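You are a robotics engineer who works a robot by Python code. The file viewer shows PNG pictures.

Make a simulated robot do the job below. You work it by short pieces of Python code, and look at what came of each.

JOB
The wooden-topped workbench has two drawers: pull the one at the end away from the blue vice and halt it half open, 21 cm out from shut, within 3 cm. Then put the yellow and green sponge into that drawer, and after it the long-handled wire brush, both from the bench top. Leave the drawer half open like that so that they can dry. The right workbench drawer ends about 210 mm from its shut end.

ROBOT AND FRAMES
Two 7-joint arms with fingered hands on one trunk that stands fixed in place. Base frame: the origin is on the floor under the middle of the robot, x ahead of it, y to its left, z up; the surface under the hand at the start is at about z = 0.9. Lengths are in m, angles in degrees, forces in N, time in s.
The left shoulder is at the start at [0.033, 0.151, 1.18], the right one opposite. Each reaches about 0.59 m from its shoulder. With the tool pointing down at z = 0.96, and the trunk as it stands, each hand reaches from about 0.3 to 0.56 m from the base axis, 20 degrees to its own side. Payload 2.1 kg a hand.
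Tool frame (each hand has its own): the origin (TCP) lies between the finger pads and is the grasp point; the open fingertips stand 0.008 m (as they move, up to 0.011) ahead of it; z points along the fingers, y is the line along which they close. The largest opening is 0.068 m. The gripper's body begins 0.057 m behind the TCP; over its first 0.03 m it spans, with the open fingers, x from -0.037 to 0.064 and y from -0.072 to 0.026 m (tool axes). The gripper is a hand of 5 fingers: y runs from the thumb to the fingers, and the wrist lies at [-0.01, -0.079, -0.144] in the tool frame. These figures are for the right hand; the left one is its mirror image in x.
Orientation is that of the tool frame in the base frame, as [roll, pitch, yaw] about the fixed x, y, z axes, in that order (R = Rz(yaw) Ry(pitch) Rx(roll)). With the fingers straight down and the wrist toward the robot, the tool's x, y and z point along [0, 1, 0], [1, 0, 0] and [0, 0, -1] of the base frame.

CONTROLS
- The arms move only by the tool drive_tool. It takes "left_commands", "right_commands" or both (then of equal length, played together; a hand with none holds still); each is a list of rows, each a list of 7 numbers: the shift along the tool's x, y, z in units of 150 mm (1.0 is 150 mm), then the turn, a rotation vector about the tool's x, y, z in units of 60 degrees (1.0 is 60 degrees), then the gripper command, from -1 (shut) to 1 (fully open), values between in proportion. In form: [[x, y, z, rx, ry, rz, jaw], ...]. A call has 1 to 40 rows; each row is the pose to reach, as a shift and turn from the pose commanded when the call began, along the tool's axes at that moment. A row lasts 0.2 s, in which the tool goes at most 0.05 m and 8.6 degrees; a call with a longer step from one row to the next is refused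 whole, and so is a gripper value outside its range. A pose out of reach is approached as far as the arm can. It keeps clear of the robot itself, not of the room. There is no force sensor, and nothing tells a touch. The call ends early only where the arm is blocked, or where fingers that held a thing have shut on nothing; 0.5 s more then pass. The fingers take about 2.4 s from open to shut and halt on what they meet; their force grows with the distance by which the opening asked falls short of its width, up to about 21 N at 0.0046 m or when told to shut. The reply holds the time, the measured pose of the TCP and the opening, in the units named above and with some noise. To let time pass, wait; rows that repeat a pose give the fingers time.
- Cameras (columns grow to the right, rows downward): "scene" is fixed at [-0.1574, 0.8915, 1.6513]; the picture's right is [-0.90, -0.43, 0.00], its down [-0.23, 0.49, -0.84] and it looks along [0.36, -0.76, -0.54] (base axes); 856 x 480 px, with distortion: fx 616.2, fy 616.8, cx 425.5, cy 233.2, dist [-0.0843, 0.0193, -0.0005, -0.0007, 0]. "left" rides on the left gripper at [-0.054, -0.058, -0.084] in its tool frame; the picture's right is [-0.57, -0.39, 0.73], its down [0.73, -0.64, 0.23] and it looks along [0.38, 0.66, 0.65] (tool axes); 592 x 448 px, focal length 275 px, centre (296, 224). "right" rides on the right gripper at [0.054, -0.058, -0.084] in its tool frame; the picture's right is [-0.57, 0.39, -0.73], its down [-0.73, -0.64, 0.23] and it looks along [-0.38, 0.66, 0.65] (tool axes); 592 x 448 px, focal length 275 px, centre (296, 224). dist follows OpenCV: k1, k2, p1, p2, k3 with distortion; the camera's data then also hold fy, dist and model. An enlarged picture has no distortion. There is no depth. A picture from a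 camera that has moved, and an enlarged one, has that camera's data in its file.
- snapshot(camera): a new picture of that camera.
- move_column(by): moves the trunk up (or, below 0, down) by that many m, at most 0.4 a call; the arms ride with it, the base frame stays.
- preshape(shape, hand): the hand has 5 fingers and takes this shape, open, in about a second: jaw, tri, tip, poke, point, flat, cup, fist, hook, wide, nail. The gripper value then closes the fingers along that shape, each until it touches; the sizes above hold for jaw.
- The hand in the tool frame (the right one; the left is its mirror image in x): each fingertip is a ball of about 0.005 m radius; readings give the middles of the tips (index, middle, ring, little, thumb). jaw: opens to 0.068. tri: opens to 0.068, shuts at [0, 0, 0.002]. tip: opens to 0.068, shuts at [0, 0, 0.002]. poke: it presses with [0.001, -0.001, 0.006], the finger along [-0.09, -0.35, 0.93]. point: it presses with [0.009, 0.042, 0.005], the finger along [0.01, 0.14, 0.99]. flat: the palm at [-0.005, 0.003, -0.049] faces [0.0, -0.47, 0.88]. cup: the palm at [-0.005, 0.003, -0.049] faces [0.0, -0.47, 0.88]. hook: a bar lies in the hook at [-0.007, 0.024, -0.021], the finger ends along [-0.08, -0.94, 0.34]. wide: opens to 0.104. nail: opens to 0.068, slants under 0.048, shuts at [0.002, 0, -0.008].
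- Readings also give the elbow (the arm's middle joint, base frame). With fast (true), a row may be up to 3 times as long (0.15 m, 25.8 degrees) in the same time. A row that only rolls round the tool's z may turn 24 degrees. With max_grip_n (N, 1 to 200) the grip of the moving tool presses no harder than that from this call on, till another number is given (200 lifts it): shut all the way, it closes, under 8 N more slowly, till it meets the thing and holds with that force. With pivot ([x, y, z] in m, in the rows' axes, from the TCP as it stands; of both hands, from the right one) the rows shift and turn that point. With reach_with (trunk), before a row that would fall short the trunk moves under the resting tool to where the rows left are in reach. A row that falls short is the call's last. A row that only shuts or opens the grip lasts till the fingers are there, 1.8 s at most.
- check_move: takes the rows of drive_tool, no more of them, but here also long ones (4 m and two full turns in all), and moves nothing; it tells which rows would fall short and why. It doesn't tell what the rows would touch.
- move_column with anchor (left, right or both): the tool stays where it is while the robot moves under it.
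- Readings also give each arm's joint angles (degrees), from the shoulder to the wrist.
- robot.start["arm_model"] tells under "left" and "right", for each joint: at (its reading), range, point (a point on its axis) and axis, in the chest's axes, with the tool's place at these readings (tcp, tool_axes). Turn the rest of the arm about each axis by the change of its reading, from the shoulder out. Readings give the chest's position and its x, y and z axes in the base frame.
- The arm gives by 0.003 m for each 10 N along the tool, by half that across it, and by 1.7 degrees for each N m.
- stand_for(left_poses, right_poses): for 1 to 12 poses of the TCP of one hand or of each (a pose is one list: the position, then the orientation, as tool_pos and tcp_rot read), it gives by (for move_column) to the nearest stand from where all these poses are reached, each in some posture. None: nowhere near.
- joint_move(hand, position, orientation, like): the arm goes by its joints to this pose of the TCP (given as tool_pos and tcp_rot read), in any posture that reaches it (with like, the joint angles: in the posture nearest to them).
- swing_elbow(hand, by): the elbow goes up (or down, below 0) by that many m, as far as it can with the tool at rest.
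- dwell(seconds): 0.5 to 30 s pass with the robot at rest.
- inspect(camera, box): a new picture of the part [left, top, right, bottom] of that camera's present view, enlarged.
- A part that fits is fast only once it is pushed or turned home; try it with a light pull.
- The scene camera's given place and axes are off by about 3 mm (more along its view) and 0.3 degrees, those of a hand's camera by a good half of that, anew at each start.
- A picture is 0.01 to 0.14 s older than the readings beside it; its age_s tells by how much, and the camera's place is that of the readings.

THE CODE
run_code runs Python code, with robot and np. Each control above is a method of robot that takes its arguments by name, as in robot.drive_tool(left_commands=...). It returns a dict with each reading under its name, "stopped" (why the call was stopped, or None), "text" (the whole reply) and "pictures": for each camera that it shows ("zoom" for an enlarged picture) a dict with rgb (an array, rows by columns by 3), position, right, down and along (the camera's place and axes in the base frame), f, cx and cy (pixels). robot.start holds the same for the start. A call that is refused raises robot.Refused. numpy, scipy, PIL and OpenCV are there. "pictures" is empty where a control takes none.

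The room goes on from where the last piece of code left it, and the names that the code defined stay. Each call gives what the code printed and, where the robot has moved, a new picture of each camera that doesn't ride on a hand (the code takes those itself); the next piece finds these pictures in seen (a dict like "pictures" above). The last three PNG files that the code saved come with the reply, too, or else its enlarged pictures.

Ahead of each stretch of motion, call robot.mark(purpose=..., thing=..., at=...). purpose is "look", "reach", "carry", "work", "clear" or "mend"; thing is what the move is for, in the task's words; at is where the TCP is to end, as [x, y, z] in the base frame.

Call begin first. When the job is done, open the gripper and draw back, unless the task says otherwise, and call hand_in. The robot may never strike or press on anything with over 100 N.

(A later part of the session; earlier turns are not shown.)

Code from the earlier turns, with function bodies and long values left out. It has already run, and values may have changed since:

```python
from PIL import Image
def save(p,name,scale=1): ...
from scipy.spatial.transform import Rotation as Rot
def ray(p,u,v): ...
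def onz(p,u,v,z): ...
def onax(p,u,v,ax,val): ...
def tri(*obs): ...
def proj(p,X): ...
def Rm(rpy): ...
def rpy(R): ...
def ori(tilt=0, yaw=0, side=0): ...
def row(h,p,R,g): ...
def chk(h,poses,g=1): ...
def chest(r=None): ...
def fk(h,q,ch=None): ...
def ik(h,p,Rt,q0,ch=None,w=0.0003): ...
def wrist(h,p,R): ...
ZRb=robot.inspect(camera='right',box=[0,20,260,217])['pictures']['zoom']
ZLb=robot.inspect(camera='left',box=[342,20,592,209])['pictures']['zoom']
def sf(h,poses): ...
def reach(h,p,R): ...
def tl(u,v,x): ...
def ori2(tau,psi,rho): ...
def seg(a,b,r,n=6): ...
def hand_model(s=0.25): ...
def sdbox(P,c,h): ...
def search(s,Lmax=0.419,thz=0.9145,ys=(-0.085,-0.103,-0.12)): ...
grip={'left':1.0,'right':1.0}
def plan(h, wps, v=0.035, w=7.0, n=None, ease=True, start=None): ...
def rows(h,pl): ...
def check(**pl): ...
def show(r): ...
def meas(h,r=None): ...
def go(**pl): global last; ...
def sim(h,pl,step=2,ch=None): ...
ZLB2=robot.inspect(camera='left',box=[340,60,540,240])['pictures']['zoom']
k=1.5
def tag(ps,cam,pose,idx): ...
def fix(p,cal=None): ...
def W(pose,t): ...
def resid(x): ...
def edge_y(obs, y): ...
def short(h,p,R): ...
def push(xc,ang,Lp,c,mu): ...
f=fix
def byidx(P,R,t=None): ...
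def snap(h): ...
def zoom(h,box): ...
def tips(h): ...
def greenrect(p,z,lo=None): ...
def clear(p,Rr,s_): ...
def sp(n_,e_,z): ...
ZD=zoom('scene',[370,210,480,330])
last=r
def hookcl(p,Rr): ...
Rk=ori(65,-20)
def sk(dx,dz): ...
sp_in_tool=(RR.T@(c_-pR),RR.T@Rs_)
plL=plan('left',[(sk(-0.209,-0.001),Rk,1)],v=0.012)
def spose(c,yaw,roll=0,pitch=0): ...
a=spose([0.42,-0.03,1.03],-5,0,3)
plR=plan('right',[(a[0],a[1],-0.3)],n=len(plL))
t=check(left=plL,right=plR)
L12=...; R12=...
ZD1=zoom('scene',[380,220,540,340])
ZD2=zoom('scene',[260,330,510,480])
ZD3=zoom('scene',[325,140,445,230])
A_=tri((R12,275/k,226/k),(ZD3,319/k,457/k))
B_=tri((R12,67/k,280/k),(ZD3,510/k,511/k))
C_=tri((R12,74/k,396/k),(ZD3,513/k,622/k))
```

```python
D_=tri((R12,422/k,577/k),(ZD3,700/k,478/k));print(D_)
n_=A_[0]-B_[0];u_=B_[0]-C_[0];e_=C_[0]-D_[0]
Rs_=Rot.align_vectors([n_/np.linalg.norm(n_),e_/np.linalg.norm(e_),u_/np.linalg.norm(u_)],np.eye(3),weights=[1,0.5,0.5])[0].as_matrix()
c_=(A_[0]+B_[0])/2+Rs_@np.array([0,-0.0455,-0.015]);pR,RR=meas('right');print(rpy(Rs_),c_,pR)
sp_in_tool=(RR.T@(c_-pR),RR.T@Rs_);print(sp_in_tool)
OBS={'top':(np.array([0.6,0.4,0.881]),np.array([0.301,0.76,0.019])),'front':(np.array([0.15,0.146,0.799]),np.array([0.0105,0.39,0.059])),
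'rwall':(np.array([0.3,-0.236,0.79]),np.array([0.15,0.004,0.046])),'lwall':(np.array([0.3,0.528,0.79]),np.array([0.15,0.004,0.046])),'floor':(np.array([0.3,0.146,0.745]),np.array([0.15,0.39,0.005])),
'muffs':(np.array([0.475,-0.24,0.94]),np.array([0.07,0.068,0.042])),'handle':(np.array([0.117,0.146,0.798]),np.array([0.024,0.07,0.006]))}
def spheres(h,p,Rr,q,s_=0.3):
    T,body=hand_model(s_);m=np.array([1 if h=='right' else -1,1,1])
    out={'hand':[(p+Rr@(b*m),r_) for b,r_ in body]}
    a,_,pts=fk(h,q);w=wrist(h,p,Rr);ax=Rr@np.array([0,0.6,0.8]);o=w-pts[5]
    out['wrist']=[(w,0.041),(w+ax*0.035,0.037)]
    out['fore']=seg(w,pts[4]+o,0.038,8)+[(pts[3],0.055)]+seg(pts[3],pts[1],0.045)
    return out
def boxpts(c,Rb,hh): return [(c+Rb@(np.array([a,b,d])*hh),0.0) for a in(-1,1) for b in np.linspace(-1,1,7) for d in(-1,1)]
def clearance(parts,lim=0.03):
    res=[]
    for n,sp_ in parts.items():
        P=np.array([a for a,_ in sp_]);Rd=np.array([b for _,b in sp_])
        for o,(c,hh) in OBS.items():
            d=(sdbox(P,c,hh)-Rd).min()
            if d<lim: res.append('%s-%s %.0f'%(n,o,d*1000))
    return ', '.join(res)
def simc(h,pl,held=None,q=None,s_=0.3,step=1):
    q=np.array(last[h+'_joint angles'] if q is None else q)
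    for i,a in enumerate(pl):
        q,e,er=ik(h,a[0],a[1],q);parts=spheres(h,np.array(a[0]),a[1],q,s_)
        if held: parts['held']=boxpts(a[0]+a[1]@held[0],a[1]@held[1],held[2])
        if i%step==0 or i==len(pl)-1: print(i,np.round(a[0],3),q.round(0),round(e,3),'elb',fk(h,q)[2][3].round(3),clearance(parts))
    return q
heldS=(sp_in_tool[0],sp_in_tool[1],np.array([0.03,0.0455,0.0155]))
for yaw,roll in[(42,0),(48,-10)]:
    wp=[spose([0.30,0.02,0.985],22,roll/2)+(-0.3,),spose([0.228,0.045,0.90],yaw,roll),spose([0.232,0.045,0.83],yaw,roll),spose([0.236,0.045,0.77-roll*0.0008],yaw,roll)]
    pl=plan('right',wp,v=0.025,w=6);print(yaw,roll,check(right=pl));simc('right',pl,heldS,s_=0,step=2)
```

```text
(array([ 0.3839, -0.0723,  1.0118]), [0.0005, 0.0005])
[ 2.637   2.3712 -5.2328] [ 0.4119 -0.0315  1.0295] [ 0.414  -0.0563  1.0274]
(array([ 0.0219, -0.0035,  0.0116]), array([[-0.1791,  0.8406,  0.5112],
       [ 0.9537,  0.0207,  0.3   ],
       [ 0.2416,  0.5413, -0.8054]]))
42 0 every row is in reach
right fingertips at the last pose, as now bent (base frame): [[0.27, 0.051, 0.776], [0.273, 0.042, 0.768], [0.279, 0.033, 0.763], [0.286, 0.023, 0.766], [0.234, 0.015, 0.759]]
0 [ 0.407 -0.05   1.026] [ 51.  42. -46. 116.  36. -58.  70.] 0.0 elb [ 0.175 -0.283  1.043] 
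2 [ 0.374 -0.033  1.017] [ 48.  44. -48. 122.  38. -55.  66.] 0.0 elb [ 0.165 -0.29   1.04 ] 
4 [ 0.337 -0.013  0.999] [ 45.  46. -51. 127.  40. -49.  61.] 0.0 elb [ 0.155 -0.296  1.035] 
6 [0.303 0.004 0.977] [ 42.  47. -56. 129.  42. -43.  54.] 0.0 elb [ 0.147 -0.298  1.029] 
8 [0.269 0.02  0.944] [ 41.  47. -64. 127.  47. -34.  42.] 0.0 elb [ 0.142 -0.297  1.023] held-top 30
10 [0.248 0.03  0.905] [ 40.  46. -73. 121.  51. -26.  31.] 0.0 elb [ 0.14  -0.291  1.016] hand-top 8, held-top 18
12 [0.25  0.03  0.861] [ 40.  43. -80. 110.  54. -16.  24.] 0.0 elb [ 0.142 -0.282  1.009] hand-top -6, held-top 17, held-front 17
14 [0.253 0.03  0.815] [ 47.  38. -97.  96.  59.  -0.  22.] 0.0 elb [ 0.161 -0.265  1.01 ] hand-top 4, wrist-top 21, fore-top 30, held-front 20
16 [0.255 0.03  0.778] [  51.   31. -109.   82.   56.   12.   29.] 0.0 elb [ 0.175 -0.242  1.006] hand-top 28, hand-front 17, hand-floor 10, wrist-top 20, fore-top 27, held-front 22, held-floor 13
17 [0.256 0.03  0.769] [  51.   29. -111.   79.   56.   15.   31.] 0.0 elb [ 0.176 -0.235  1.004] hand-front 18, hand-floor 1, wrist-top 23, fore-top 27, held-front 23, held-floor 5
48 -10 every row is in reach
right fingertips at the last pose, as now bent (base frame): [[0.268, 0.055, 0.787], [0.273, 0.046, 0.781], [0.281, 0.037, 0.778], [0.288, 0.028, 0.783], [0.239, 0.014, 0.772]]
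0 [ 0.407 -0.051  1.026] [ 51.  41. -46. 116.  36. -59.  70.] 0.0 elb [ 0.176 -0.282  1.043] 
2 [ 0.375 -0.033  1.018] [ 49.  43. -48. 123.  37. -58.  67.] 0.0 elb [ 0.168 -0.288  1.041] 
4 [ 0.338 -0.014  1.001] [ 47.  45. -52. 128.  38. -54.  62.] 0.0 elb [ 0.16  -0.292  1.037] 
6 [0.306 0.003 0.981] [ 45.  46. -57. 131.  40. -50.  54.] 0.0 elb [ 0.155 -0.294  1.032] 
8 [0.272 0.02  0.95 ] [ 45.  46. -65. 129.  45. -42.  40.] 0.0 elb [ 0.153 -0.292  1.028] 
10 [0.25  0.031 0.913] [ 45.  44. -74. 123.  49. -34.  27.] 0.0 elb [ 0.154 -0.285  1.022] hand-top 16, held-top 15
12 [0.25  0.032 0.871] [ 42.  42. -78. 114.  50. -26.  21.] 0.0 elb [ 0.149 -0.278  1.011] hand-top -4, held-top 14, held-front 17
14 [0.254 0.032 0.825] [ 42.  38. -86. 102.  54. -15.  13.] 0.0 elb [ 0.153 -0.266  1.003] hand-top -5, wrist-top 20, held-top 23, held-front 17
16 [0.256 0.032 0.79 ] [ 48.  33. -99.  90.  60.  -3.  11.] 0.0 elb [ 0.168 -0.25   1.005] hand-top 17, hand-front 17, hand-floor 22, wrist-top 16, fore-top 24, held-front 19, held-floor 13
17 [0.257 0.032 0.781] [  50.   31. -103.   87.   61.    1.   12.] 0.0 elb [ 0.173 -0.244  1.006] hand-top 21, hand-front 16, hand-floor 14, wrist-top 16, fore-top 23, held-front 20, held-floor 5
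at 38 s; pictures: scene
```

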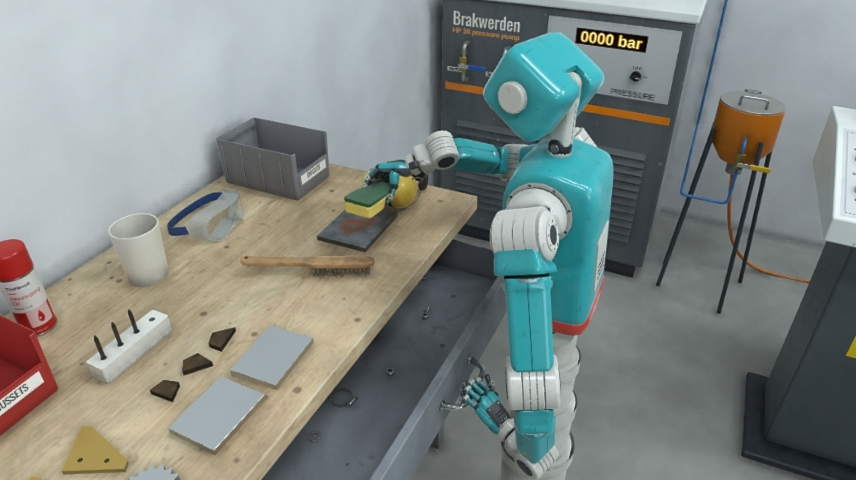

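```python
ZB=zoom('scene',[230,225,390,305]);save(ZB,'a.png',1.5);save(ZLB2,'b.png',1.5)
_hm=hand_model
def hand_model(s=0.25):
    if s>=0: return _hm(s)
    # s<0: closed to opening 0.068*(1+s)
    T,body=_hm(0);dy=0.034*s;T=T.copy();T[:4,1]+=dy;T[4,1]-=dy;T[3,2]=-0.008
    M=np.array([[0.006,0.018,-0.053],[-0.007,0.02,-0.053],[-0.019,0.018,-0.055],[-0.031,0.014,-0.058]]);b=[]
    for i in range(4):
        mid=(T[i]+M[i])/2+np.array([0,0.012 if i<3 else 0.007,-0.001]);b+=seg(M[i],mid,0.006)+seg(mid,T[i],0.005)
    b+=seg([0,-0.024,-0.045],T[4],0.0055,10)
    return T,b+body[58:]
for y1,x1,y2,x2 in[(25,0.222,38,0.24),(33,0.222,38,0.24)]:
    wp=[spose([0.29,0.02,0.985],15)+(-0.3,),spose([x1-0.004,0.045,0.905],y1),spose([x1,0.045,0.835],y1),spose([x2,0.045,0.771],y2)]
    pl=plan('right',wp,v=0.018,w=6);print(y1,x1);simc('right',pl,heldS,s_=-0.5,step=1)
```

```text
25 0.222
0 [ 0.41  -0.052  1.027] [ 51.  41. -46. 116.  35. -59.  71.] 0.0 elb [ 0.176 -0.282  1.043] 
1 [ 0.401 -0.048  1.025] [ 51.  42. -46. 118.  35. -59.  71.] 0.0 elb [ 0.173 -0.284  1.042] 
2 [ 0.39  -0.043  1.023] [ 49.  43. -46. 121.  35. -59.  70.] 0.0 elb [ 0.17  -0.286  1.04 ] 
3 [ 0.376 -0.036  1.019] [ 48.  44. -47. 124.  35. -58.  70.] 0.0 elb [ 0.165 -0.289  1.038] 
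4 [ 0.361 -0.029  1.015] [ 46.  44. -48. 127.  34. -57.  70.] 0.0 elb [ 0.161 -0.291  1.036] 
5 [ 0.347 -0.023  1.009] [ 44.  45. -49. 130.  33. -57.  70.] 0.0 elb [ 0.156 -0.293  1.032] 
6 [ 0.333 -0.017  1.002] [ 43.  46. -50. 132.  32. -56.  69.] 0.0 elb [ 0.151 -0.294  1.029] 
7 [ 0.32  -0.011  0.996] [ 41.  46. -51. 134.  31. -55.  69.] 0.0 elb [ 0.146 -0.295  1.025] 
8 [ 0.307 -0.005  0.988] [ 39.  46. -52. 136.  29. -54.  68.] 0.0 elb [ 0.142 -0.295  1.021] 
9 [ 0.295 -0.     0.981] [ 37.  46. -53. 137.  27. -53.  68.] 0.0 elb [ 0.136 -0.295  1.017] 
10 [0.282 0.005 0.971] [ 34.  46. -55. 138.  24. -51.  67.] 0.0 elb [ 0.13  -0.295  1.012] 
11 [0.268 0.011 0.96 ] [ 31.  46. -57. 139.  21. -50.  66.] 0.0 elb [ 0.123 -0.294  1.007] 
12 [0.255 0.016 0.948] [ 28.  46. -59. 139.  18. -47.  65.] 0.0 elb [ 0.115 -0.293  1.001] 
13 [0.244 0.02  0.934] [ 25.  45. -60. 138.  15. -45.  64.] 0.0 elb [ 0.107 -0.292  0.996] 
14 [0.236 0.023 0.921] [ 23.  45. -62. 136.  13. -42.  63.] 0.0 elb [ 0.1   -0.29   0.992] 
15 [0.233 0.025 0.906] [ 21.  45. -63. 133.  10. -39.  62.] 0.0 elb [ 0.094 -0.289  0.988] hand-top 29
16 [0.233 0.025 0.892] [ 19.  44. -63. 130.   9. -35.  62.] 0.0 elb [ 0.09  -0.287  0.985] hand-top 26, held-front 22
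17 [0.233 0.025 0.875] [ 17.  43. -64. 125.   7. -31.  62.] 0.0 elb [ 0.086 -0.284  0.981] hand-top 22, held-front 12
18 [0.234 0.025 0.858] [ 16.  42. -64. 121.   6. -27.  61.] 0.0 elb [ 0.083 -0.28   0.977] hand-top 21, held-front 13
19 [0.236 0.025 0.841] [ 15.  40. -64. 116.   4. -23.  61.] 0.0 elb [ 0.08  -0.275  0.973] hand-top 20, wrist-front 26, held-front 14
20 [0.238 0.025 0.825] [ 15.  39. -65. 110.   4. -19.  60.] 0.0 elb [ 0.081 -0.27   0.97 ] hand-top 22, hand-front 27, wrist-front 14, fore-front 19, held-front 16
21 [0.242 0.025 0.809] [ 19.  38. -69. 104.   6. -14.  59.] 0.0 elb [ 0.091 -0.266  0.97 ] hand-top 24, hand-front 18, wrist-front 5, fore-front 8, held-front 18
22 [0.247 0.026 0.795] [ 25.  36. -75.  97.   8.  -7.  59.] 0.0 elb [ 0.108 -0.262  0.974] hand-top 28, hand-front 7, wrist-front 4, fore-front 6, held-front 21
23 [0.252 0.027 0.784] [ 31.  35. -82.  90.  10.  -2.  61.] 0.0 elb [ 0.124 -0.256  0.978] hand-front 7, hand-floor 21, wrist-front 11, fore-front 9, held-front 24, held-floor 19
24 [0.256 0.028 0.775] [ 35.  33. -87.  85.  11.   3.  62.] 0.0 elb [ 0.137 -0.249  0.981] hand-front 13, hand-floor 13, wrist-front 20, fore-front 14, held-front 26, held-floor 11
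25 [0.259 0.028 0.77 ] [ 37.  32. -90.  81.  11.   6.  63.] 0.0 elb [ 0.144 -0.244  0.983] hand-front 17, hand-floor 7, wrist-top 27, wrist-front 26, fore-front 17, held-front 28, held-floor 5
33 0.222
0 [ 0.41  -0.052  1.027] [ 51.  41. -46. 116.  35. -59.  71.] 0.0 elb [ 0.176 -0.282  1.043] 
1 [ 0.401 -0.048  1.025] [ 50.  42. -46. 118.  35. -59.  71.] 0.0 elb [ 0.173 -0.284  1.041] 
2 [ 0.39  -0.043  1.023] [ 49.  42. -46. 121.  34. -60.  71.] 0.0 elb [ 0.17  -0.286  1.04 ] 
3 [ 0.376 -0.037  1.02 ] [ 48.  43. -47. 124.  34. -59.  72.] 0.0 elb [ 0.165 -0.288  1.037] 
4 [ 0.361 -0.03   1.015] [ 46.  44. -48. 128.  33. -59.  72.] 0.0 elb [ 0.161 -0.29   1.034] 
5 [ 0.347 -0.024  1.009] [ 44.  45. -49. 130.  32. -58.  71.] 0.0 elb [ 0.156 -0.292  1.031] 
6 [ 0.333 -0.017  1.003] [ 42.  45. -50. 133.  30. -57.  71.] 0.0 elb [ 0.151 -0.293  1.028] 
7 [ 0.32  -0.011  0.996] [ 40.  46. -51. 134.  29. -56.  70.] 0.0 elb [ 0.146 -0.294  1.025] 
8 [ 0.308 -0.006  0.989] [ 39.  46. -52. 136.  28. -54.  69.] 0.0 elb [ 0.142 -0.295  1.022] 
9 [ 0.296 -0.     0.981] [ 37.  46. -54. 137.  27. -52.  68.] 0.0 elb [ 0.137 -0.296  1.019] 
10 [0.283 0.005 0.972] [ 35.  47. -56. 137.  27. -50.  66.] 0.0 elb [ 0.133 -0.296  1.016] 
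11 [0.27  0.011 0.961] [ 34.  47. -58. 137.  26. -46.  63.] 0.0 elb [ 0.128 -0.297  1.013] 
12 [0.257 0.017 0.948] [ 33.  47. -61. 136.  26. -43.  60.] 0.0 elb [ 0.124 -0.297  1.011] 
13 [0.246 0.022 0.935] [ 32.  47. -63. 134.  26. -39.  57.] 0.0 elb [ 0.121 -0.297  1.008] held-top 28
14 [0.239 0.025 0.921] [ 31.  47. -66. 132.  26. -35.  55.] 0.0 elb [ 0.118 -0.295  1.005] hand-top 27, held-top 28
15 [0.235 0.027 0.907] [ 29.  46. -68. 129.  25. -32.  53.] 0.0 elb [ 0.115 -0.294  1.002] hand-top 25
16 [0.235 0.027 0.892] [ 28.  46. -68. 126.  24. -29.  52.] 0.0 elb [ 0.112 -0.292  0.998] hand-top 20, held-front 21
17 [0.236 0.027 0.875] [ 27.  45. -70. 122.  23. -25.  51.] 0.0 elb [ 0.109 -0.288  0.994] hand-top 17, held-front 9
18 [0.237 0.027 0.858] [ 26.  43. -71. 117.  22. -21.  50.] 0.0 elb [ 0.107 -0.284  0.99 ] hand-top 16, held-top 29, held-front 9
19 [0.238 0.027 0.842] [ 25.  42. -72. 112.  21. -18.  49.] 0.0 elb [ 0.107 -0.28   0.986] hand-top 14, held-top 28, held-front 11
20 [0.24  0.027 0.825] [ 26.  40. -74. 107.  22. -14.  48.] 0.0 elb [ 0.108 -0.275  0.982] hand-top 16, wrist-front 25, fore-front 28, held-front 13
21 [0.244 0.027 0.81 ] [ 28.  39. -77. 101.  23.  -9.  47.] 0.0 elb [ 0.115 -0.269  0.981] hand-top 17, hand-front 20, wrist-front 17, fore-front 19, held-front 16
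22 [0.249 0.027 0.795] [ 32.  37. -82.  94.  24.  -4.  47.] 0.0 elb [ 0.126 -0.262  0.982] hand-top 25, hand-front 11, wrist-front 15, fore-front 16, held-front 20
23 [0.253 0.028 0.784] [ 35.  35. -87.  89.  25.   1.  48.] 0.0 elb [ 0.136 -0.255  0.984] hand-front 10, hand-floor 21, wrist-front 18, fore-front 16, held-front 23, held-floor 19
24 [0.256 0.028 0.775] [ 38.  33. -90.  84.  25.   4.  50.] 0.0 elb [ 0.143 -0.249  0.985] hand-front 14, hand-floor 13, wrist-top 28, wrist-front 22, fore-front 18, held-front 26, held-floor 11
25 [0.259 0.028 0.77 ] [ 39.  31. -93.  81.  26.   7.  51.] 0.0 elb [ 0.148 -0.244  0.985] hand-front 17, hand-floor 7, wrist-top 27, wrist-front 26, fore-front 19, held-front 28, held-floor 6
at 38 s; pictures: a.png, b.png
```

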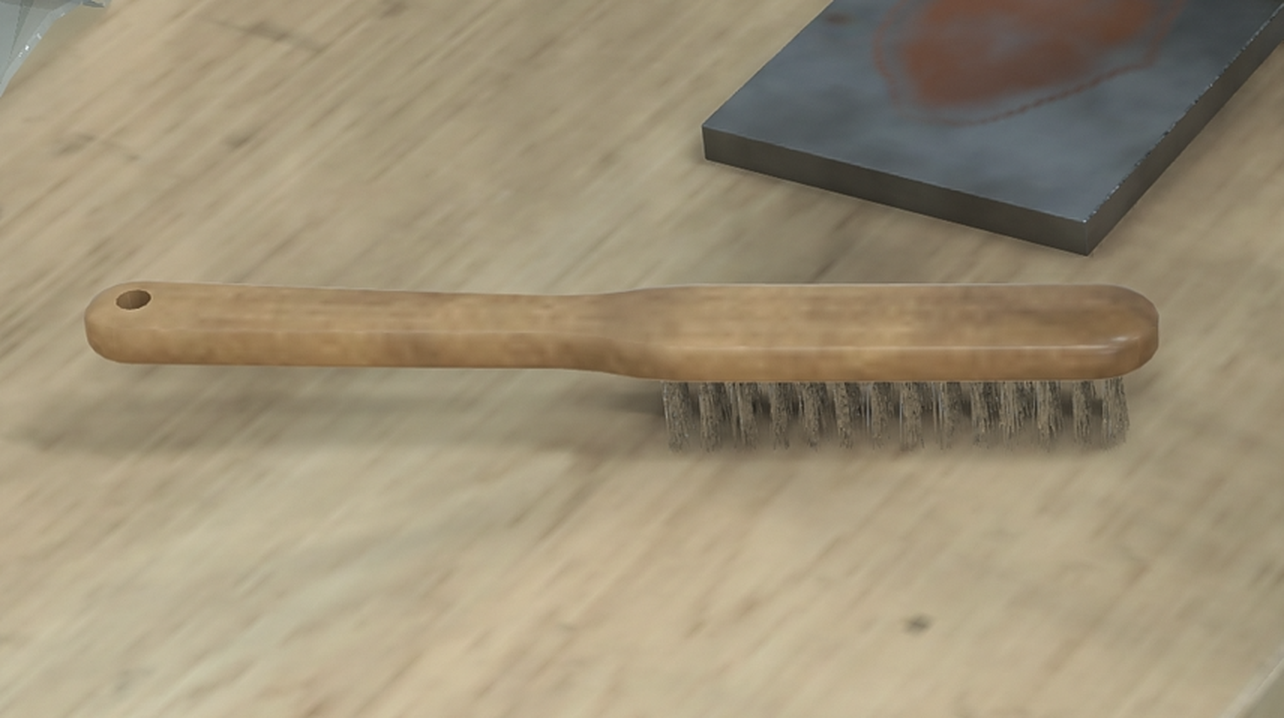

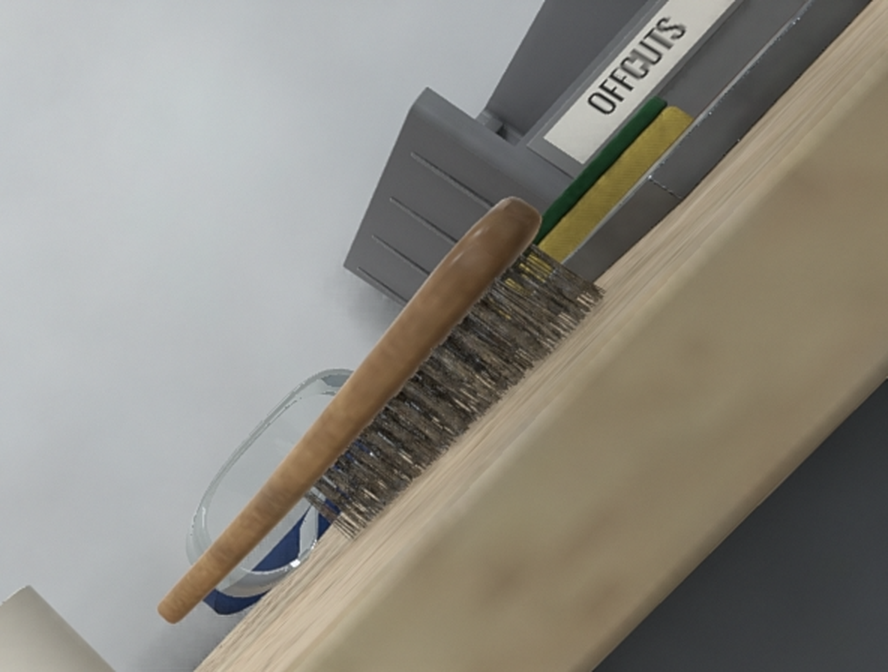

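```python
print('brush',[onz(ZB,u/k,v/k,z) for u,v,z in[(133,299,.94),(86,320,.934),(1158,330,.933),(700,285,.939),(1090,284,.939),(700,381,.926),(1090,380,.926),(700,333,.9325),(1090,332,.9325),(665,448,.9),(1128,445,.9)]])
print('brush L',[onz(f(ZLb),u/k,v/k,z) for u,v,z in[(430,280,.939),(850,248,.939),(430,374,.926),(810,370,.926)]])
print('brush R',[onz(f(ZRb),u/k,v/k,z) for u,v,z in[(15,358,.939),(140,430,.928),(0,635,.928)]])
print('heights',[onax(f(ZLB2),u/k,v/k,0,0.384) for u,v in[(458,243),(492,283),(548,350)]])
d=-0.2135
plL=plan('left',[(sk(d+0.007,0.004),Rk,1),(sk(d+0.009,0.012),Rk),(sk(d+0.006,0.028),Rk),(sk(d-0.006,0.07)+[0,0.015,0],ori(62,-24)),([0.112,0.2,0.895],ori(52,-32))],v=0.011,w=4)
a=spose([0.222,0.045,0.905],32)
plR=plan('right',[spose([0.29,0.02,0.985],15)+(-0.3,),a],n=len(plL))
t=check(left=plL,right=plR);print(len(plL),t)
for q in plL: print(q[0],hookcl(q[0]-np.array([d,0,0]),q[1])[:2])
if 'every row' in t:
    robot.mark(purpose='carry',thing='yellow and green sponge (left hand lets go of the drawer handle)',at=[0.262,0.028,0.766])
    r=go(left=plL,right=plR);show(r);print(r['right_fingertips'])
    R13=snap('right');save(R13,'a.png',1.5);L13=snap('left');save(L13,'b.png',1.5)
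    ZS13=zoom('scene',[330,240,560,420]);save(ZS13,'c.png',1.5)
```

```text
brush [array([0.6019, 0.1462, 0.94  ]), array([0.6131, 0.1522, 0.934 ]), array([0.3679, 0.0402, 0.933 ]), array([0.4775, 0.0795, 0.939 ]), array([0.3888, 0.0373, 0.939 ]), array([0.4657, 0.0994, 0.926 ]), array([0.3779, 0.0576, 0.926 ]), array([0.4716, 0.0895, 0.9325]), array([0.3833, 0.0476, 0.9325]), array([0.4799, 0.0986, 0.9   ]), array([0.3743, 0.0476, 0.9   ])]
brush L [array([0.4773, 0.0742, 0.939 ]), array([0.3875, 0.0319, 0.939 ]), array([0.4615, 0.0953, 0.926 ]), array([0.3772, 0.0551, 0.926 ])]
brush R [array([0.4735, 0.0991, 0.939 ]), array([0.4863, 0.0741, 0.928 ]), array([0.4215, 0.0439, 0.928 ])]
heights [array([0.384 , 0.0424, 0.9368]), array([0.384 , 0.0455, 0.9234]), array([0.384 , 0.0509, 0.9018])]
17 every row is in reach
left fingertips at the last pose, as now bent (base frame): [[0.114, 0.193, 0.92], [0.124, 0.201, 0.919], [0.127, 0.213, 0.918], [0.123, 0.23, 0.919], [0.093, 0.173, 0.938]]
right fingertips at the last pose, as now bent (base frame): [[0.255, 0.045, 0.911], [0.257, 0.035, 0.903], [0.261, 0.026, 0.898], [0.267, 0.014, 0.901], [0.214, 0.016, 0.894]]
[0.1137 0.1449 0.7664] (array([0.0029, 0.0058, 0.0047, 0.0009, 0.0029]), np.float64(0.0106))
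[0.1159 0.1449 0.7729] (array([0.0047, 0.0112, 0.0102, 0.0034, 0.0067]), np.float64(0.0084))
[0.1156 0.1449 0.7823] (array([0.0074, 0.0157, 0.0119, 0.0044, 0.0145]), np.float64(0.0087))
[0.1133 0.1449 0.7921] (array([0.0129, 0.0191, 0.0153, 0.0092, 0.0236]), np.float64(0.011))
[0.1105 0.146  0.8014] (array([0.0203, 0.0246, 0.021 , 0.0166, 0.0327]), np.float64(0.0136))
[0.1071 0.149  0.8106] (array([0.0285, 0.0312, 0.028 , 0.0249, 0.042 ]), np.float64(0.0166))
[0.1039 0.1529 0.8196] (array([0.037 , 0.0387, 0.0358, 0.0338, 0.0512]), np.float64(0.0192))
[0.1018 0.1573 0.8285] (array([0.0456, 0.0468, 0.0442, 0.0427, 0.0603]), np.float64(0.0207))
[0.1013 0.1614 0.8372] (array([0.0543, 0.0551, 0.0527, 0.0515, 0.0686]), np.float64(0.0206))
[0.1015 0.1657 0.8457] (array([0.0628, 0.0635, 0.0613, 0.0603, 0.0767]), np.float64(0.0198))
[0.1019 0.1705 0.8542] (array([0.0712, 0.0718, 0.0697, 0.069 , 0.0847]), np.float64(0.0187))
[0.1027 0.1756 0.8625] (array([0.0795, 0.08  , 0.0779, 0.0776, 0.0926]), np.float64(0.0171))
[0.1039 0.1811 0.8708] (array([0.0876, 0.0881, 0.0859, 0.0861, 0.1005]), np.float64(0.015))
[0.1058 0.1869 0.8789] (array([0.0957, 0.096 , 0.0938, 0.0947, 0.1082]), np.float64(0.0122))
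[0.1083 0.1929 0.8865] (array([0.1032, 0.1031, 0.1012, 0.103 , 0.1156]), np.float64(0.0089))
[0.1105 0.1973 0.8919] (array([0.1086, 0.1081, 0.1066, 0.109 , 0.1211]), np.float64(0.006))
[0.112 0.2   0.895] (array([0.1116, 0.1109, 0.1096, 0.1124, 0.1243]), np.float64(0.0041))
left err [ 0.0009 -0.0005  0.0002] 0.1
right err [-0.0002  0.0029  0.0001] 0.53
stopped None
time 42.6
left_tool_pos [0.1129, 0.1995, 0.8952]
left_tcp_rot [128.0, 0.1, 58.0]
left_opening 0.0398
left_joint angles [-29.9, 84.3, -68.8, 112.9, 54.8, 83.5, -29.9]
left_elbow [0.0185, 0.3676, 1.105]
right_tool_pos [0.2386, 0.0294, 0.9043]
right_tcp_rot [159.5, -31.0, 133.6]
right_opening 0.0364
right_joint angles [28.2, 45.8, -67.0, 129.1, 22.0, -32.2, 55.1]
right_elbow [0.1146, -0.2911, 1.0014]
chest position [0.0171, 0.0012, 1.1506]
[[0.0027, 0.0234, 0.0029], [-0.0084, 0.0173, 0.0031], [-0.0187, 0.0141, 0.0011], [-0.0285, 0.0132, -0.0079], [0.001, -0.0297, 0.0018]]
at 43 s; pictures: scene, a.png, b.png, c.png
```

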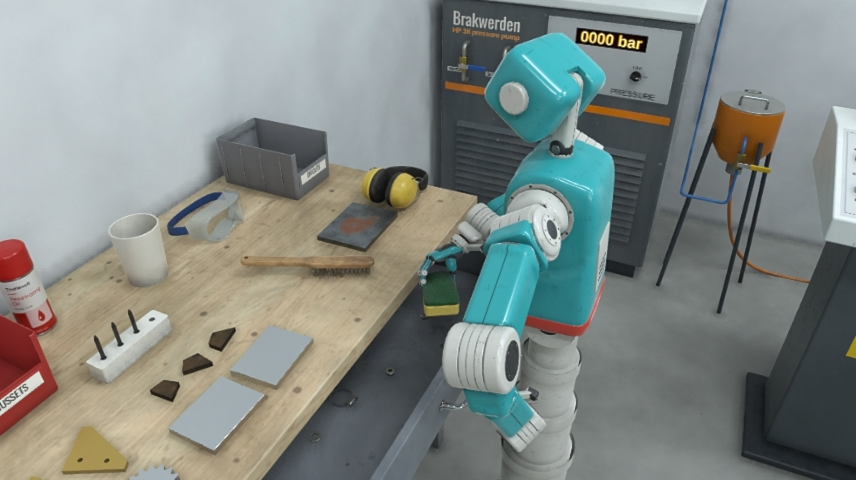

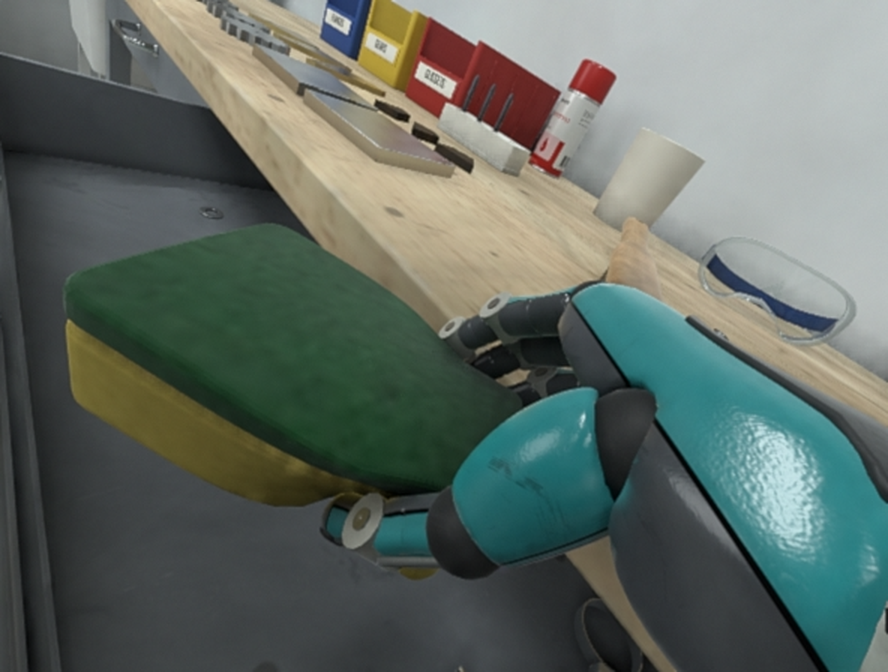

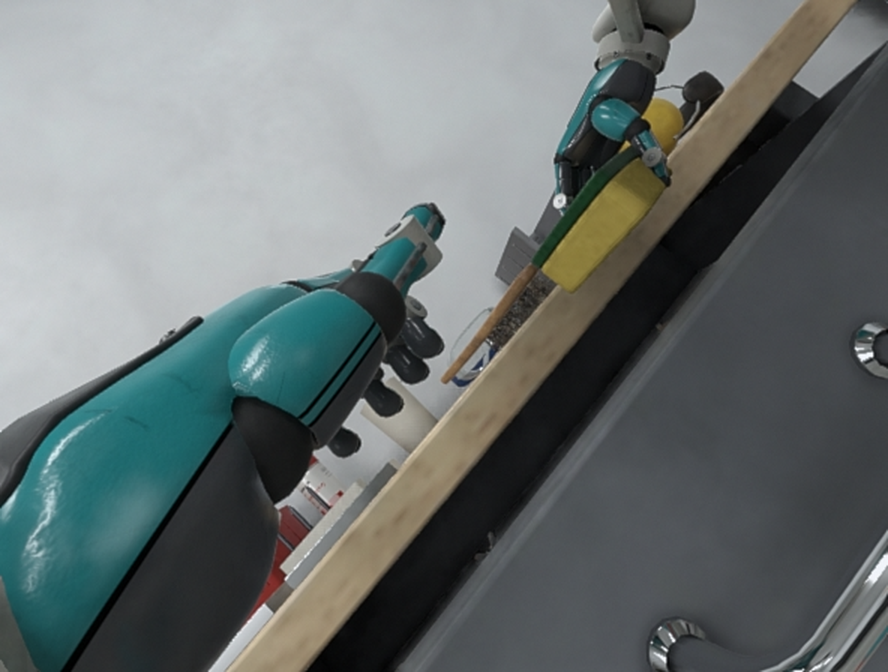

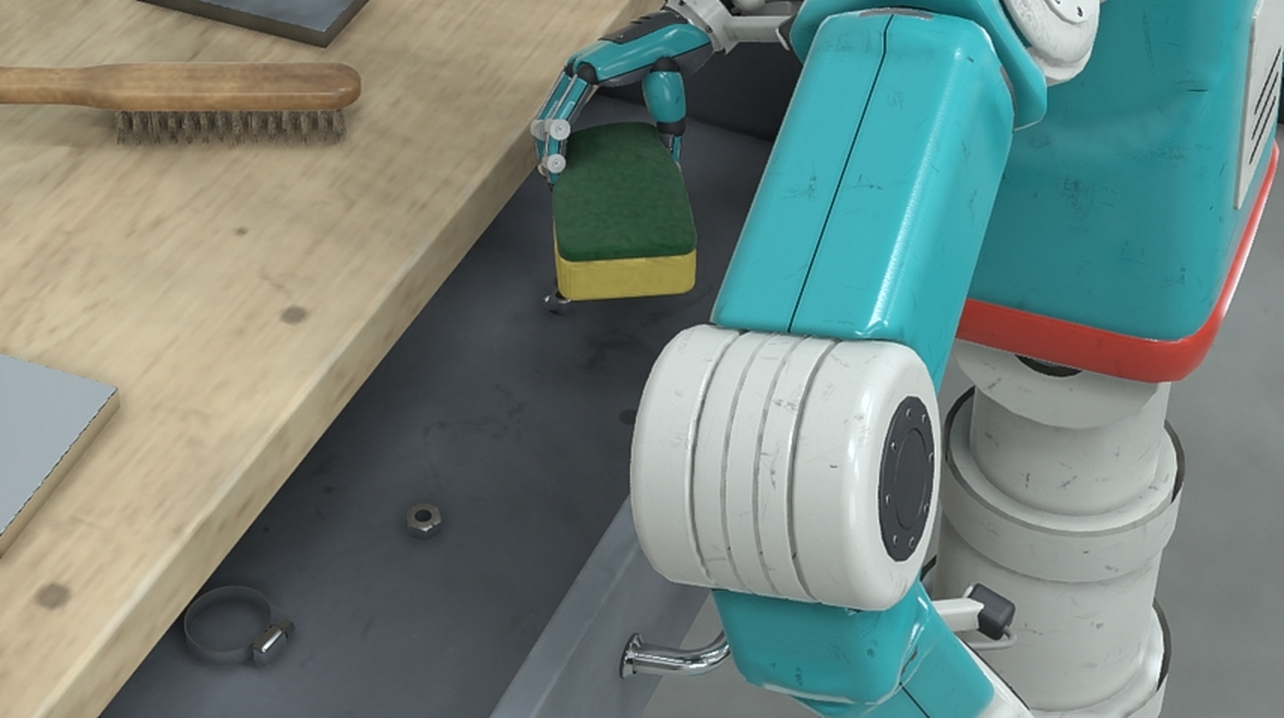

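```python
print('foot',onz(ZS13,631/k,656/k,0.7985))
ZW=zoom('right',[0,0,200,170]);save(ZW,'a.png',1.5)
im=np.clip((np.asarray(R13['rgb'])/255.)**0.6*320,0,255).astype(np.uint8);Image.fromarray(im).resize((888,672),Image.LANCZOS).save('b.png')
print('washer',tri((R13,211/k,213/k),(ZD2,311/k,503/k)),'spot',tri((R13,263/k,670/k),(ZD2,913/k,72/k)))
print('clamp2',[onz(R13,u/k,v/k,0.755) for u,v in[(577,625),(595,600),(595,668)]])
print('front wall foot',[onz(R13,u/k,v/k,0.75) for u,v in[(60,660),(5,155)]])
wp=[spose([0.226,0.045,0.84],32)+(-0.3,),spose([0.236,0.045,0.808],35),spose([0.241,0.045,0.769],38)]
pl=plan('right',wp,v=0.015,w=6);print(check(right=pl));q_=simc('right',pl,heldS,s_=-0.5,step=1)
```

```text
foot [0.1409 0.2099 0.7985]
washer (array([0.3025, 0.3647, 0.7931]), [0.0086, 0.0086]) spot (array([0.2246, 0.0231, 0.7496]), [0.0, 0.0])
clamp2 [array([ 0.385 , -0.0551,  0.755 ]), array([ 0.4114, -0.0543,  0.755 ]), array([ 0.3762, -0.0747,  0.755 ])]
front wall foot [array([0.1635, 0.0657, 0.75  ]), array([0.1682, 0.5129, 0.75  ])]
every row is in reach
right fingertips at the last pose, as now bent (base frame): [[0.275, 0.049, 0.775], [0.278, 0.039, 0.767], [0.283, 0.03, 0.762], [0.289, 0.019, 0.765], [0.237, 0.015, 0.758]]
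0 [0.239 0.027 0.898] [ 29.  46. -68. 126.  23. -30.  54.] 0.0 elb [ 0.113 -0.291  1.001] hand-top 19, held-top 27, held-front 28
1 [0.239 0.027 0.887] [ 28.  45. -69. 124.  22. -27.  53.] 0.0 elb [ 0.111 -0.289  0.998] hand-top 15, held-top 27, held-front 19
2 [0.24  0.027 0.873] [ 27.  44. -70. 120.  22. -25.  52.] 0.0 elb [ 0.109 -0.287  0.995] hand-top 13, held-top 26, held-front 13
3 [0.241 0.027 0.861] [ 26.  43. -70. 117.  21. -22.  51.] 0.0 elb [ 0.108 -0.283  0.991] hand-top 12, held-top 26, held-front 14
4 [0.242 0.027 0.848] [ 26.  42. -71. 113.  21. -19.  51.] 0.0 elb [ 0.107 -0.28   0.988] hand-top 11, held-top 24, held-front 15
5 [0.244 0.027 0.835] [ 26.  41. -72. 109.  21. -16.  50.] 0.0 elb [ 0.108 -0.276  0.986] hand-top 11, held-top 25, held-front 17
6 [0.248 0.027 0.823] [ 29.  40. -76. 104.  22. -12.  49.] 0.0 elb [ 0.116 -0.272  0.986] hand-top 9, wrist-front 28, held-top 29, held-front 20
7 [0.253 0.027 0.811] [ 33.  38. -81.  98.  24.  -7.  49.] 0.0 elb [ 0.127 -0.267  0.989] hand-top 10, hand-front 26, wrist-front 26, fore-front 28, held-front 24
8 [0.256 0.028 0.798] [ 36.  36. -85.  93.  25.  -2.  49.] 0.0 elb [ 0.135 -0.26   0.989] hand-top 17, hand-front 19, wrist-front 24, fore-front 25, held-front 26
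9 [0.258 0.028 0.785] [ 38.  34. -89.  87.  26.   2.  50.] 0.0 elb [ 0.142 -0.253  0.988] hand-top 26, hand-front 16, hand-floor 23, wrist-top 26, wrist-front 24, fore-front 22, held-front 28, held-floor 21
10 [0.259 0.028 0.774] [ 39.  32. -92.  82.  26.   6.  51.] 0.0 elb [ 0.146 -0.245  0.987] hand-front 17, hand-floor 11, wrist-top 26, wrist-front 26, fore-front 20, held-front 29, held-floor 10
11 [0.26  0.028 0.768] [ 40.  31. -94.  79.  26.   8.  51.] 0.0 elb [ 0.148 -0.241  0.986] hand-front 18, hand-floor 5, wrist-top 26, wrist-front 27, fore-front 19, held-front 29, held-floor 4
at 43 s; pictures: scene, a.png, b.png
```

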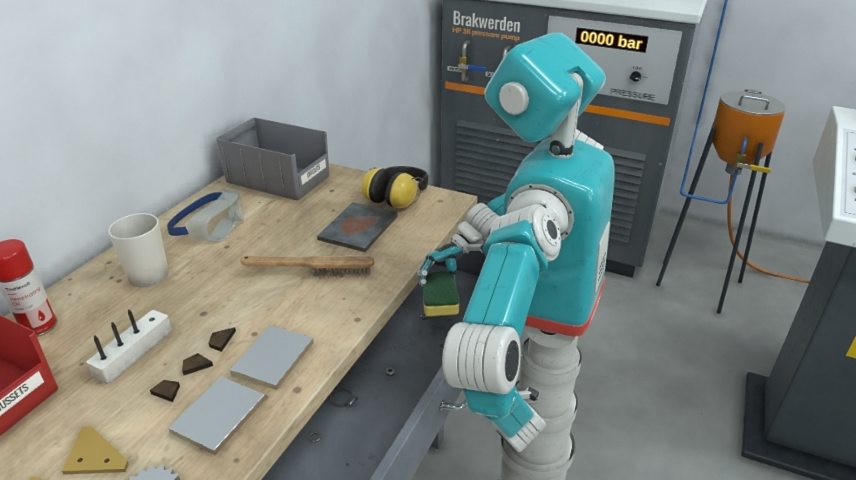

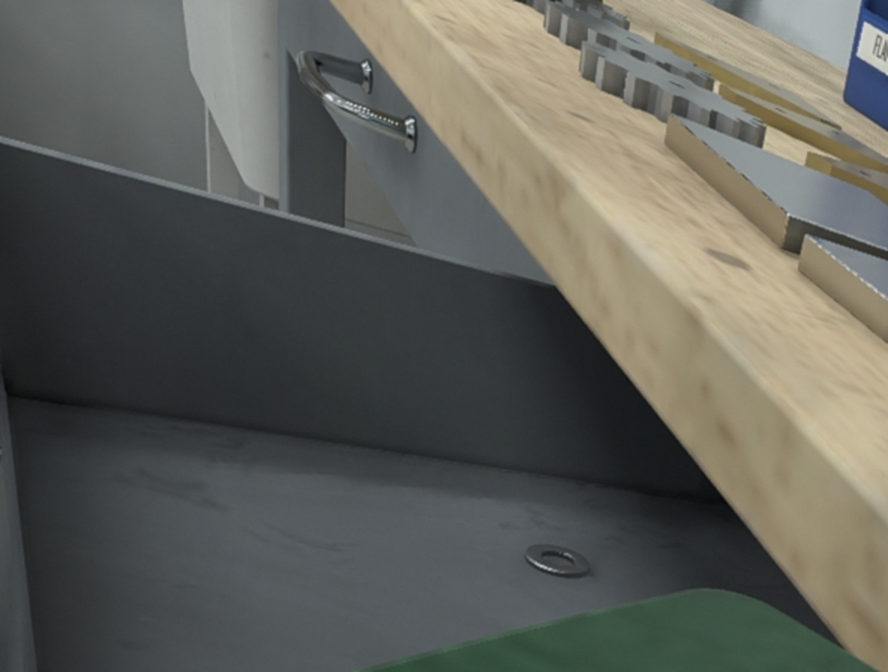

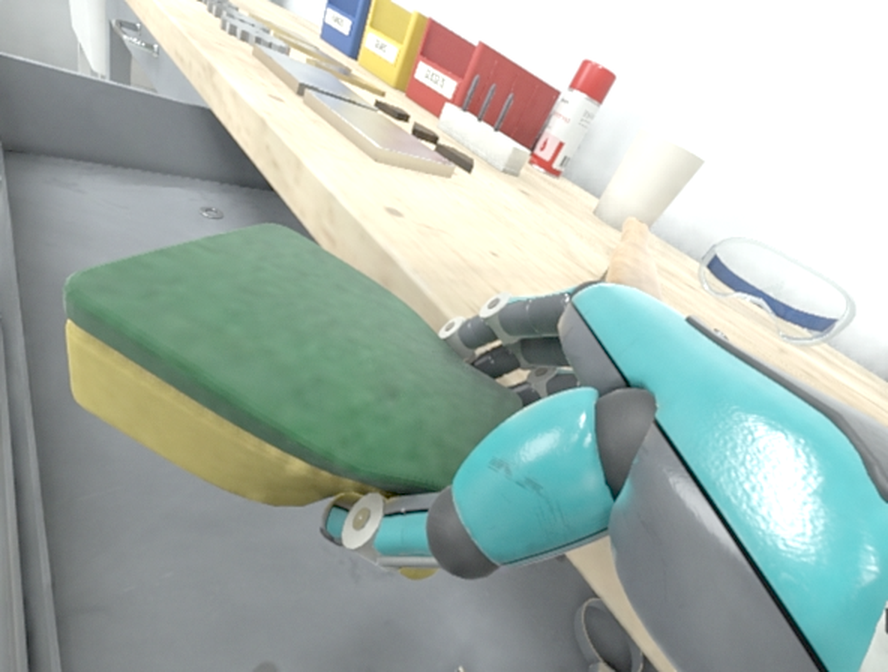

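```python
print('washer2',onz(ZW,557/k,560/k,0.752))
Rb=ori(0.5,-64.7);pb=np.array([0.4594,0.0795,0.9325])
wpL=[([0.18,0.275,0.98],ori(32,-40),1),([0.33,0.22,1.02],ori(12,-52),0.9),(pb+[-0.004,0.002,0.05],Rb,0.7)]
plL=plan('left',wpL,v=0.033,w=6)
wp=[spose([0.226,0.045,0.84],32)+(-0.3,),spose([0.2355,0.045,0.808],35),spose([0.241,0.045,0.768],38)]
plR=plan('right',wp,n=len(plL))
t=check(left=plL,right=plR);print(len(plL),t);simc('left',plL,s_=0,step=2)
if 'every row' in t:
    robot.mark(purpose='carry',thing='yellow and green sponge into the drawer (left hand on its way to the wire brush)',at=[float(x) for x in wp[-1][0]])
    last=robot.preshape(shape='jaw',hand='left')
    r=go(left=plL,right=plR);show(r);print(tips('right'))
    R14=snap('right');save(R14,'a.png',1.5);L14=snap('left');save(L14,'b.png',1.5)
    ZS14=zoom('scene',[340,250,540,400]);save(ZS14,'c.png',1.5)
```

```text
washer2 [0.3199 0.4384 0.752 ]
18 left hand would fall short: row 16, 17, 18 (row 16: joint 1, 2 at its end (1 is at the shoulder); short by 0.003 m and 0.0 degrees; another posture of the arm reaches the last pose; with reach_with the robot looks for a place from which the rows are in reach)
left fingertips at the last pose, as now bent (base frame): [[0.461, 0.06, 0.993], [0.473, 0.063, 0.989], [0.482, 0.071, 0.992], [0.49, 0.083, 1.002], [0.44, 0.039, 1.01]]
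right fingertips at the last pose, as now bent (base frame): [[0.275, 0.049, 0.774], [0.278, 0.039, 0.766], [0.283, 0.03, 0.761], [0.289, 0.019, 0.764], [0.237, 0.015, 0.757]]
0 [0.116 0.211 0.905] [-30.  90. -69. 115.  57.  83. -28.] 0.0 elb [0.027 0.369 1.125] 
2 [0.138 0.25  0.941] [-29. 110. -70. 121.  62.  86. -18.] 0.0 elb [0.069 0.364 1.191] 
4 [0.173 0.274 0.976] [-28. 130. -67. 123.  66.  83.  -4.] 0.0 elb [0.104 0.334 1.248] 
6 [0.221 0.268 0.998] [-28. 145. -57. 124.  72.  75.   8.] 0.0 elb [0.133 0.293 1.284] 
8 [0.282 0.245 1.014] [-20. 147. -37. 118.  64.  52.  31.] 0.0 elb [0.121 0.283 1.302] 
10 [0.336 0.216 1.02 ] [-26. 147. -17. 107.  50.  41.  53.] 0.0 elb [0.143 0.276 1.293] 
12 [0.381 0.181 1.016] [-38. 147.   3.  93.  29.  36.  77.] 0.0 elb [0.173 0.269 1.27 ] 
14 [0.421 0.135 1.004] [-56. 147.  31.  77.  -7.  37. 109.] 0.0 elb [0.207 0.259 1.227] 
16 [0.449 0.093 0.987] [-66. 147.  49.  75. -31.  36. 125.] 0.02 elb [0.219 0.254 1.201] 
17 [0.455 0.081 0.982] [-66. 147.  49.  77. -33.  33. 127.] 0.029 elb [0.219 0.254 1.201]
at 43 s; pictures: scene
```

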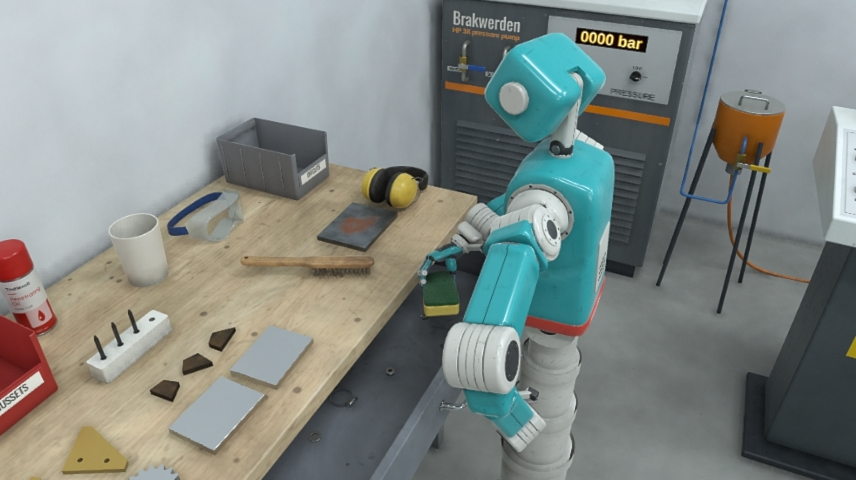

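```python
cands=[[([0.21,0.2,0.925],ori(35,-25),1),([0.33,0.17,0.975],ori(18,-38),0.9)],
[([0.21,0.21,0.93],ori(42,-22),1),([0.34,0.18,0.98],ori(24,-32),0.9)]]
for c in cands:
    plL=plan('left',c+[(pb+[-0.004,0.002,0.05],Rb,0.7)],v=0.033,w=6)
    print(len(plL),check(left=plL).split('\n')[0]);simc('left',plL,s_=0,step=1)
```

```text
15 left hand would fall short: row 14, 15 (row 14: joint 1, 2 at its end (1 is at the shoulder); short by 0.019 m and 4.0 degrees; another posture of the arm reaches the last pose; with reach_with the robot looks for a place from which the rows are in reach)
0 [0.125 0.2   0.898] [-29.  87. -68. 117.  60.  80. -30.] 0.0 elb [0.022 0.368 1.116] 
1 [0.147 0.2   0.905] [-27.  92. -66. 124.  68.  74. -32.] 0.0 elb [0.033 0.37  1.131] hand-front 19
2 [0.176 0.2   0.914] [-23.  98. -62. 132.  79.  67. -34.] 0.0 elb [0.047 0.37  1.152] hand-front 24
3 [0.205 0.2   0.923] [-19. 103. -56. 137.  91.  58. -36.] 0.0 elb [0.057 0.368 1.172] 
4 [0.234 0.198 0.935] [-16. 108. -48. 139. 103.  47. -37.] 0.0 elb [0.065 0.364 1.19 ] 
5 [0.263 0.193 0.949] [-16. 112. -35. 139. 115.  36. -37.] 0.0 elb [0.074 0.359 1.206] 
6 [0.291 0.184 0.963] [-22. 117. -19. 135. 122.  26. -34.] 0.0 elb [0.093 0.35  1.221] 
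7 [0.318 0.175 0.973] [-29. 121.  -4. 128. 124.  16. -29.] 0.0 elb [0.113 0.339 1.229] 
8 [0.343 0.165 0.976] [-38. 123.  10. 120. 123.   6. -25.] 0.0 elb [0.131 0.332 1.225] 
9 [0.367 0.153 0.978] [-49. 124.  27. 111. 126.  -6. -28.] 0.0 elb [0.15  0.325 1.212] 
10 [0.39  0.139 0.98 ] [-58. 129.  39. 101. 132. -16. -35.] 0.0 elb [0.173 0.311 1.203] 
11 [0.412 0.122 0.981] [-65. 136.  48.  89. 137. -25. -41.] 0.0 elb [0.196 0.29  1.195] 
12 [0.432 0.105 0.982] [-66. 147.  45.  75. 155. -32. -56.] 0.001 elb [0.219 0.255 1.2  ] 
13 [0.447 0.09  0.982] [-66. 147.  48.  76. 149. -33. -53.] 0.019 elb [0.219 0.254 1.201] 
14 [0.455 0.081 0.982] [-66. 147.  49.  77. 147. -33. -53.] 0.029 elb [0.219 0.254 1.201] 
17 left hand would fall short: row 15, 16, 17 (row 15: joint 1, 2 at its end (1 is at the shoulder); short by 0.007 m and 2.0 degrees; another posture of the arm reaches the last pose; with reach_with the robot looks for a place from which the rows are in reach)
0 [0.124 0.203 0.899] [-29.  87. -68. 116.  59.  82. -30.] 0.0 elb [0.021 0.368 1.114] 
1 [0.144 0.206 0.906] [-27.  90. -66. 121.  65.  79. -31.] 0.0 elb [0.029 0.369 1.125] hand-front 20
2 [0.172 0.209 0.916] [-25.  95. -64. 127.  74.  74. -32.] 0.0 elb [0.04  0.37  1.141] hand-front 24
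3 [0.201 0.21  0.927] [-21. 100. -59. 133.  84.  68. -33.] 0.0 elb [0.05  0.37  1.159] 
4 [0.23  0.209 0.938] [-17. 104. -53. 136.  94.  59. -33.] 0.0 elb [0.059 0.367 1.177] 
5 [0.26  0.204 0.952] [-14. 108. -44. 137. 104.  47. -33.] 0.0 elb [0.065 0.364 1.193] 
6 [0.29  0.197 0.965] [-16. 111. -29. 135. 116.  35. -34.] 0.0 elb [0.075 0.36  1.204] 
7 [0.318 0.188 0.976] [-25. 116. -12. 131. 123.  27. -31.] 0.0 elb [0.099 0.349 1.219] 
8 [0.341 0.179 0.98 ] [-33. 122.  -0. 125. 124.  20. -25.] 0.0 elb [0.121 0.336 1.227] 
9 [0.362 0.17  0.981] [-40. 125.  11. 118. 122.  12. -21.] 0.0 elb [0.139 0.327 1.226] 
10 [0.382 0.159 0.981] [-49. 125.  25. 110. 122.   0. -21.] 0.0 elb [0.152 0.324 1.212] 
11 [0.4   0.146 0.982] [-59. 127.  39. 101. 126. -11. -28.] 0.0 elb [0.169 0.316 1.199] 
12 [0.417 0.132 0.982] [-66. 132.  49.  91. 132. -20. -35.] 0.0 elb [0.188 0.3   1.19 ] 
13 [0.432 0.117 0.982] [-66. 142.  46.  80. 149. -26. -50.] 0.0 elb [0.21  0.272 1.196] 
14 [0.444 0.101 0.982] [-66. 147.  45.  75. 154. -31. -55.] 0.009 elb [0.219 0.255 1.2  ] 
15 [0.452 0.089 0.982] [-66. 147.  48.  76. 149. -32. -53.] 0.022 elb [0.219 0.254 1.201] 
16 [0.455 0.081 0.982] [-66. 147.  49.  77. 147. -33. -53.] 0.029 elb [0.219 0.254 1.201]
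at 43 s; pictures: scene
```

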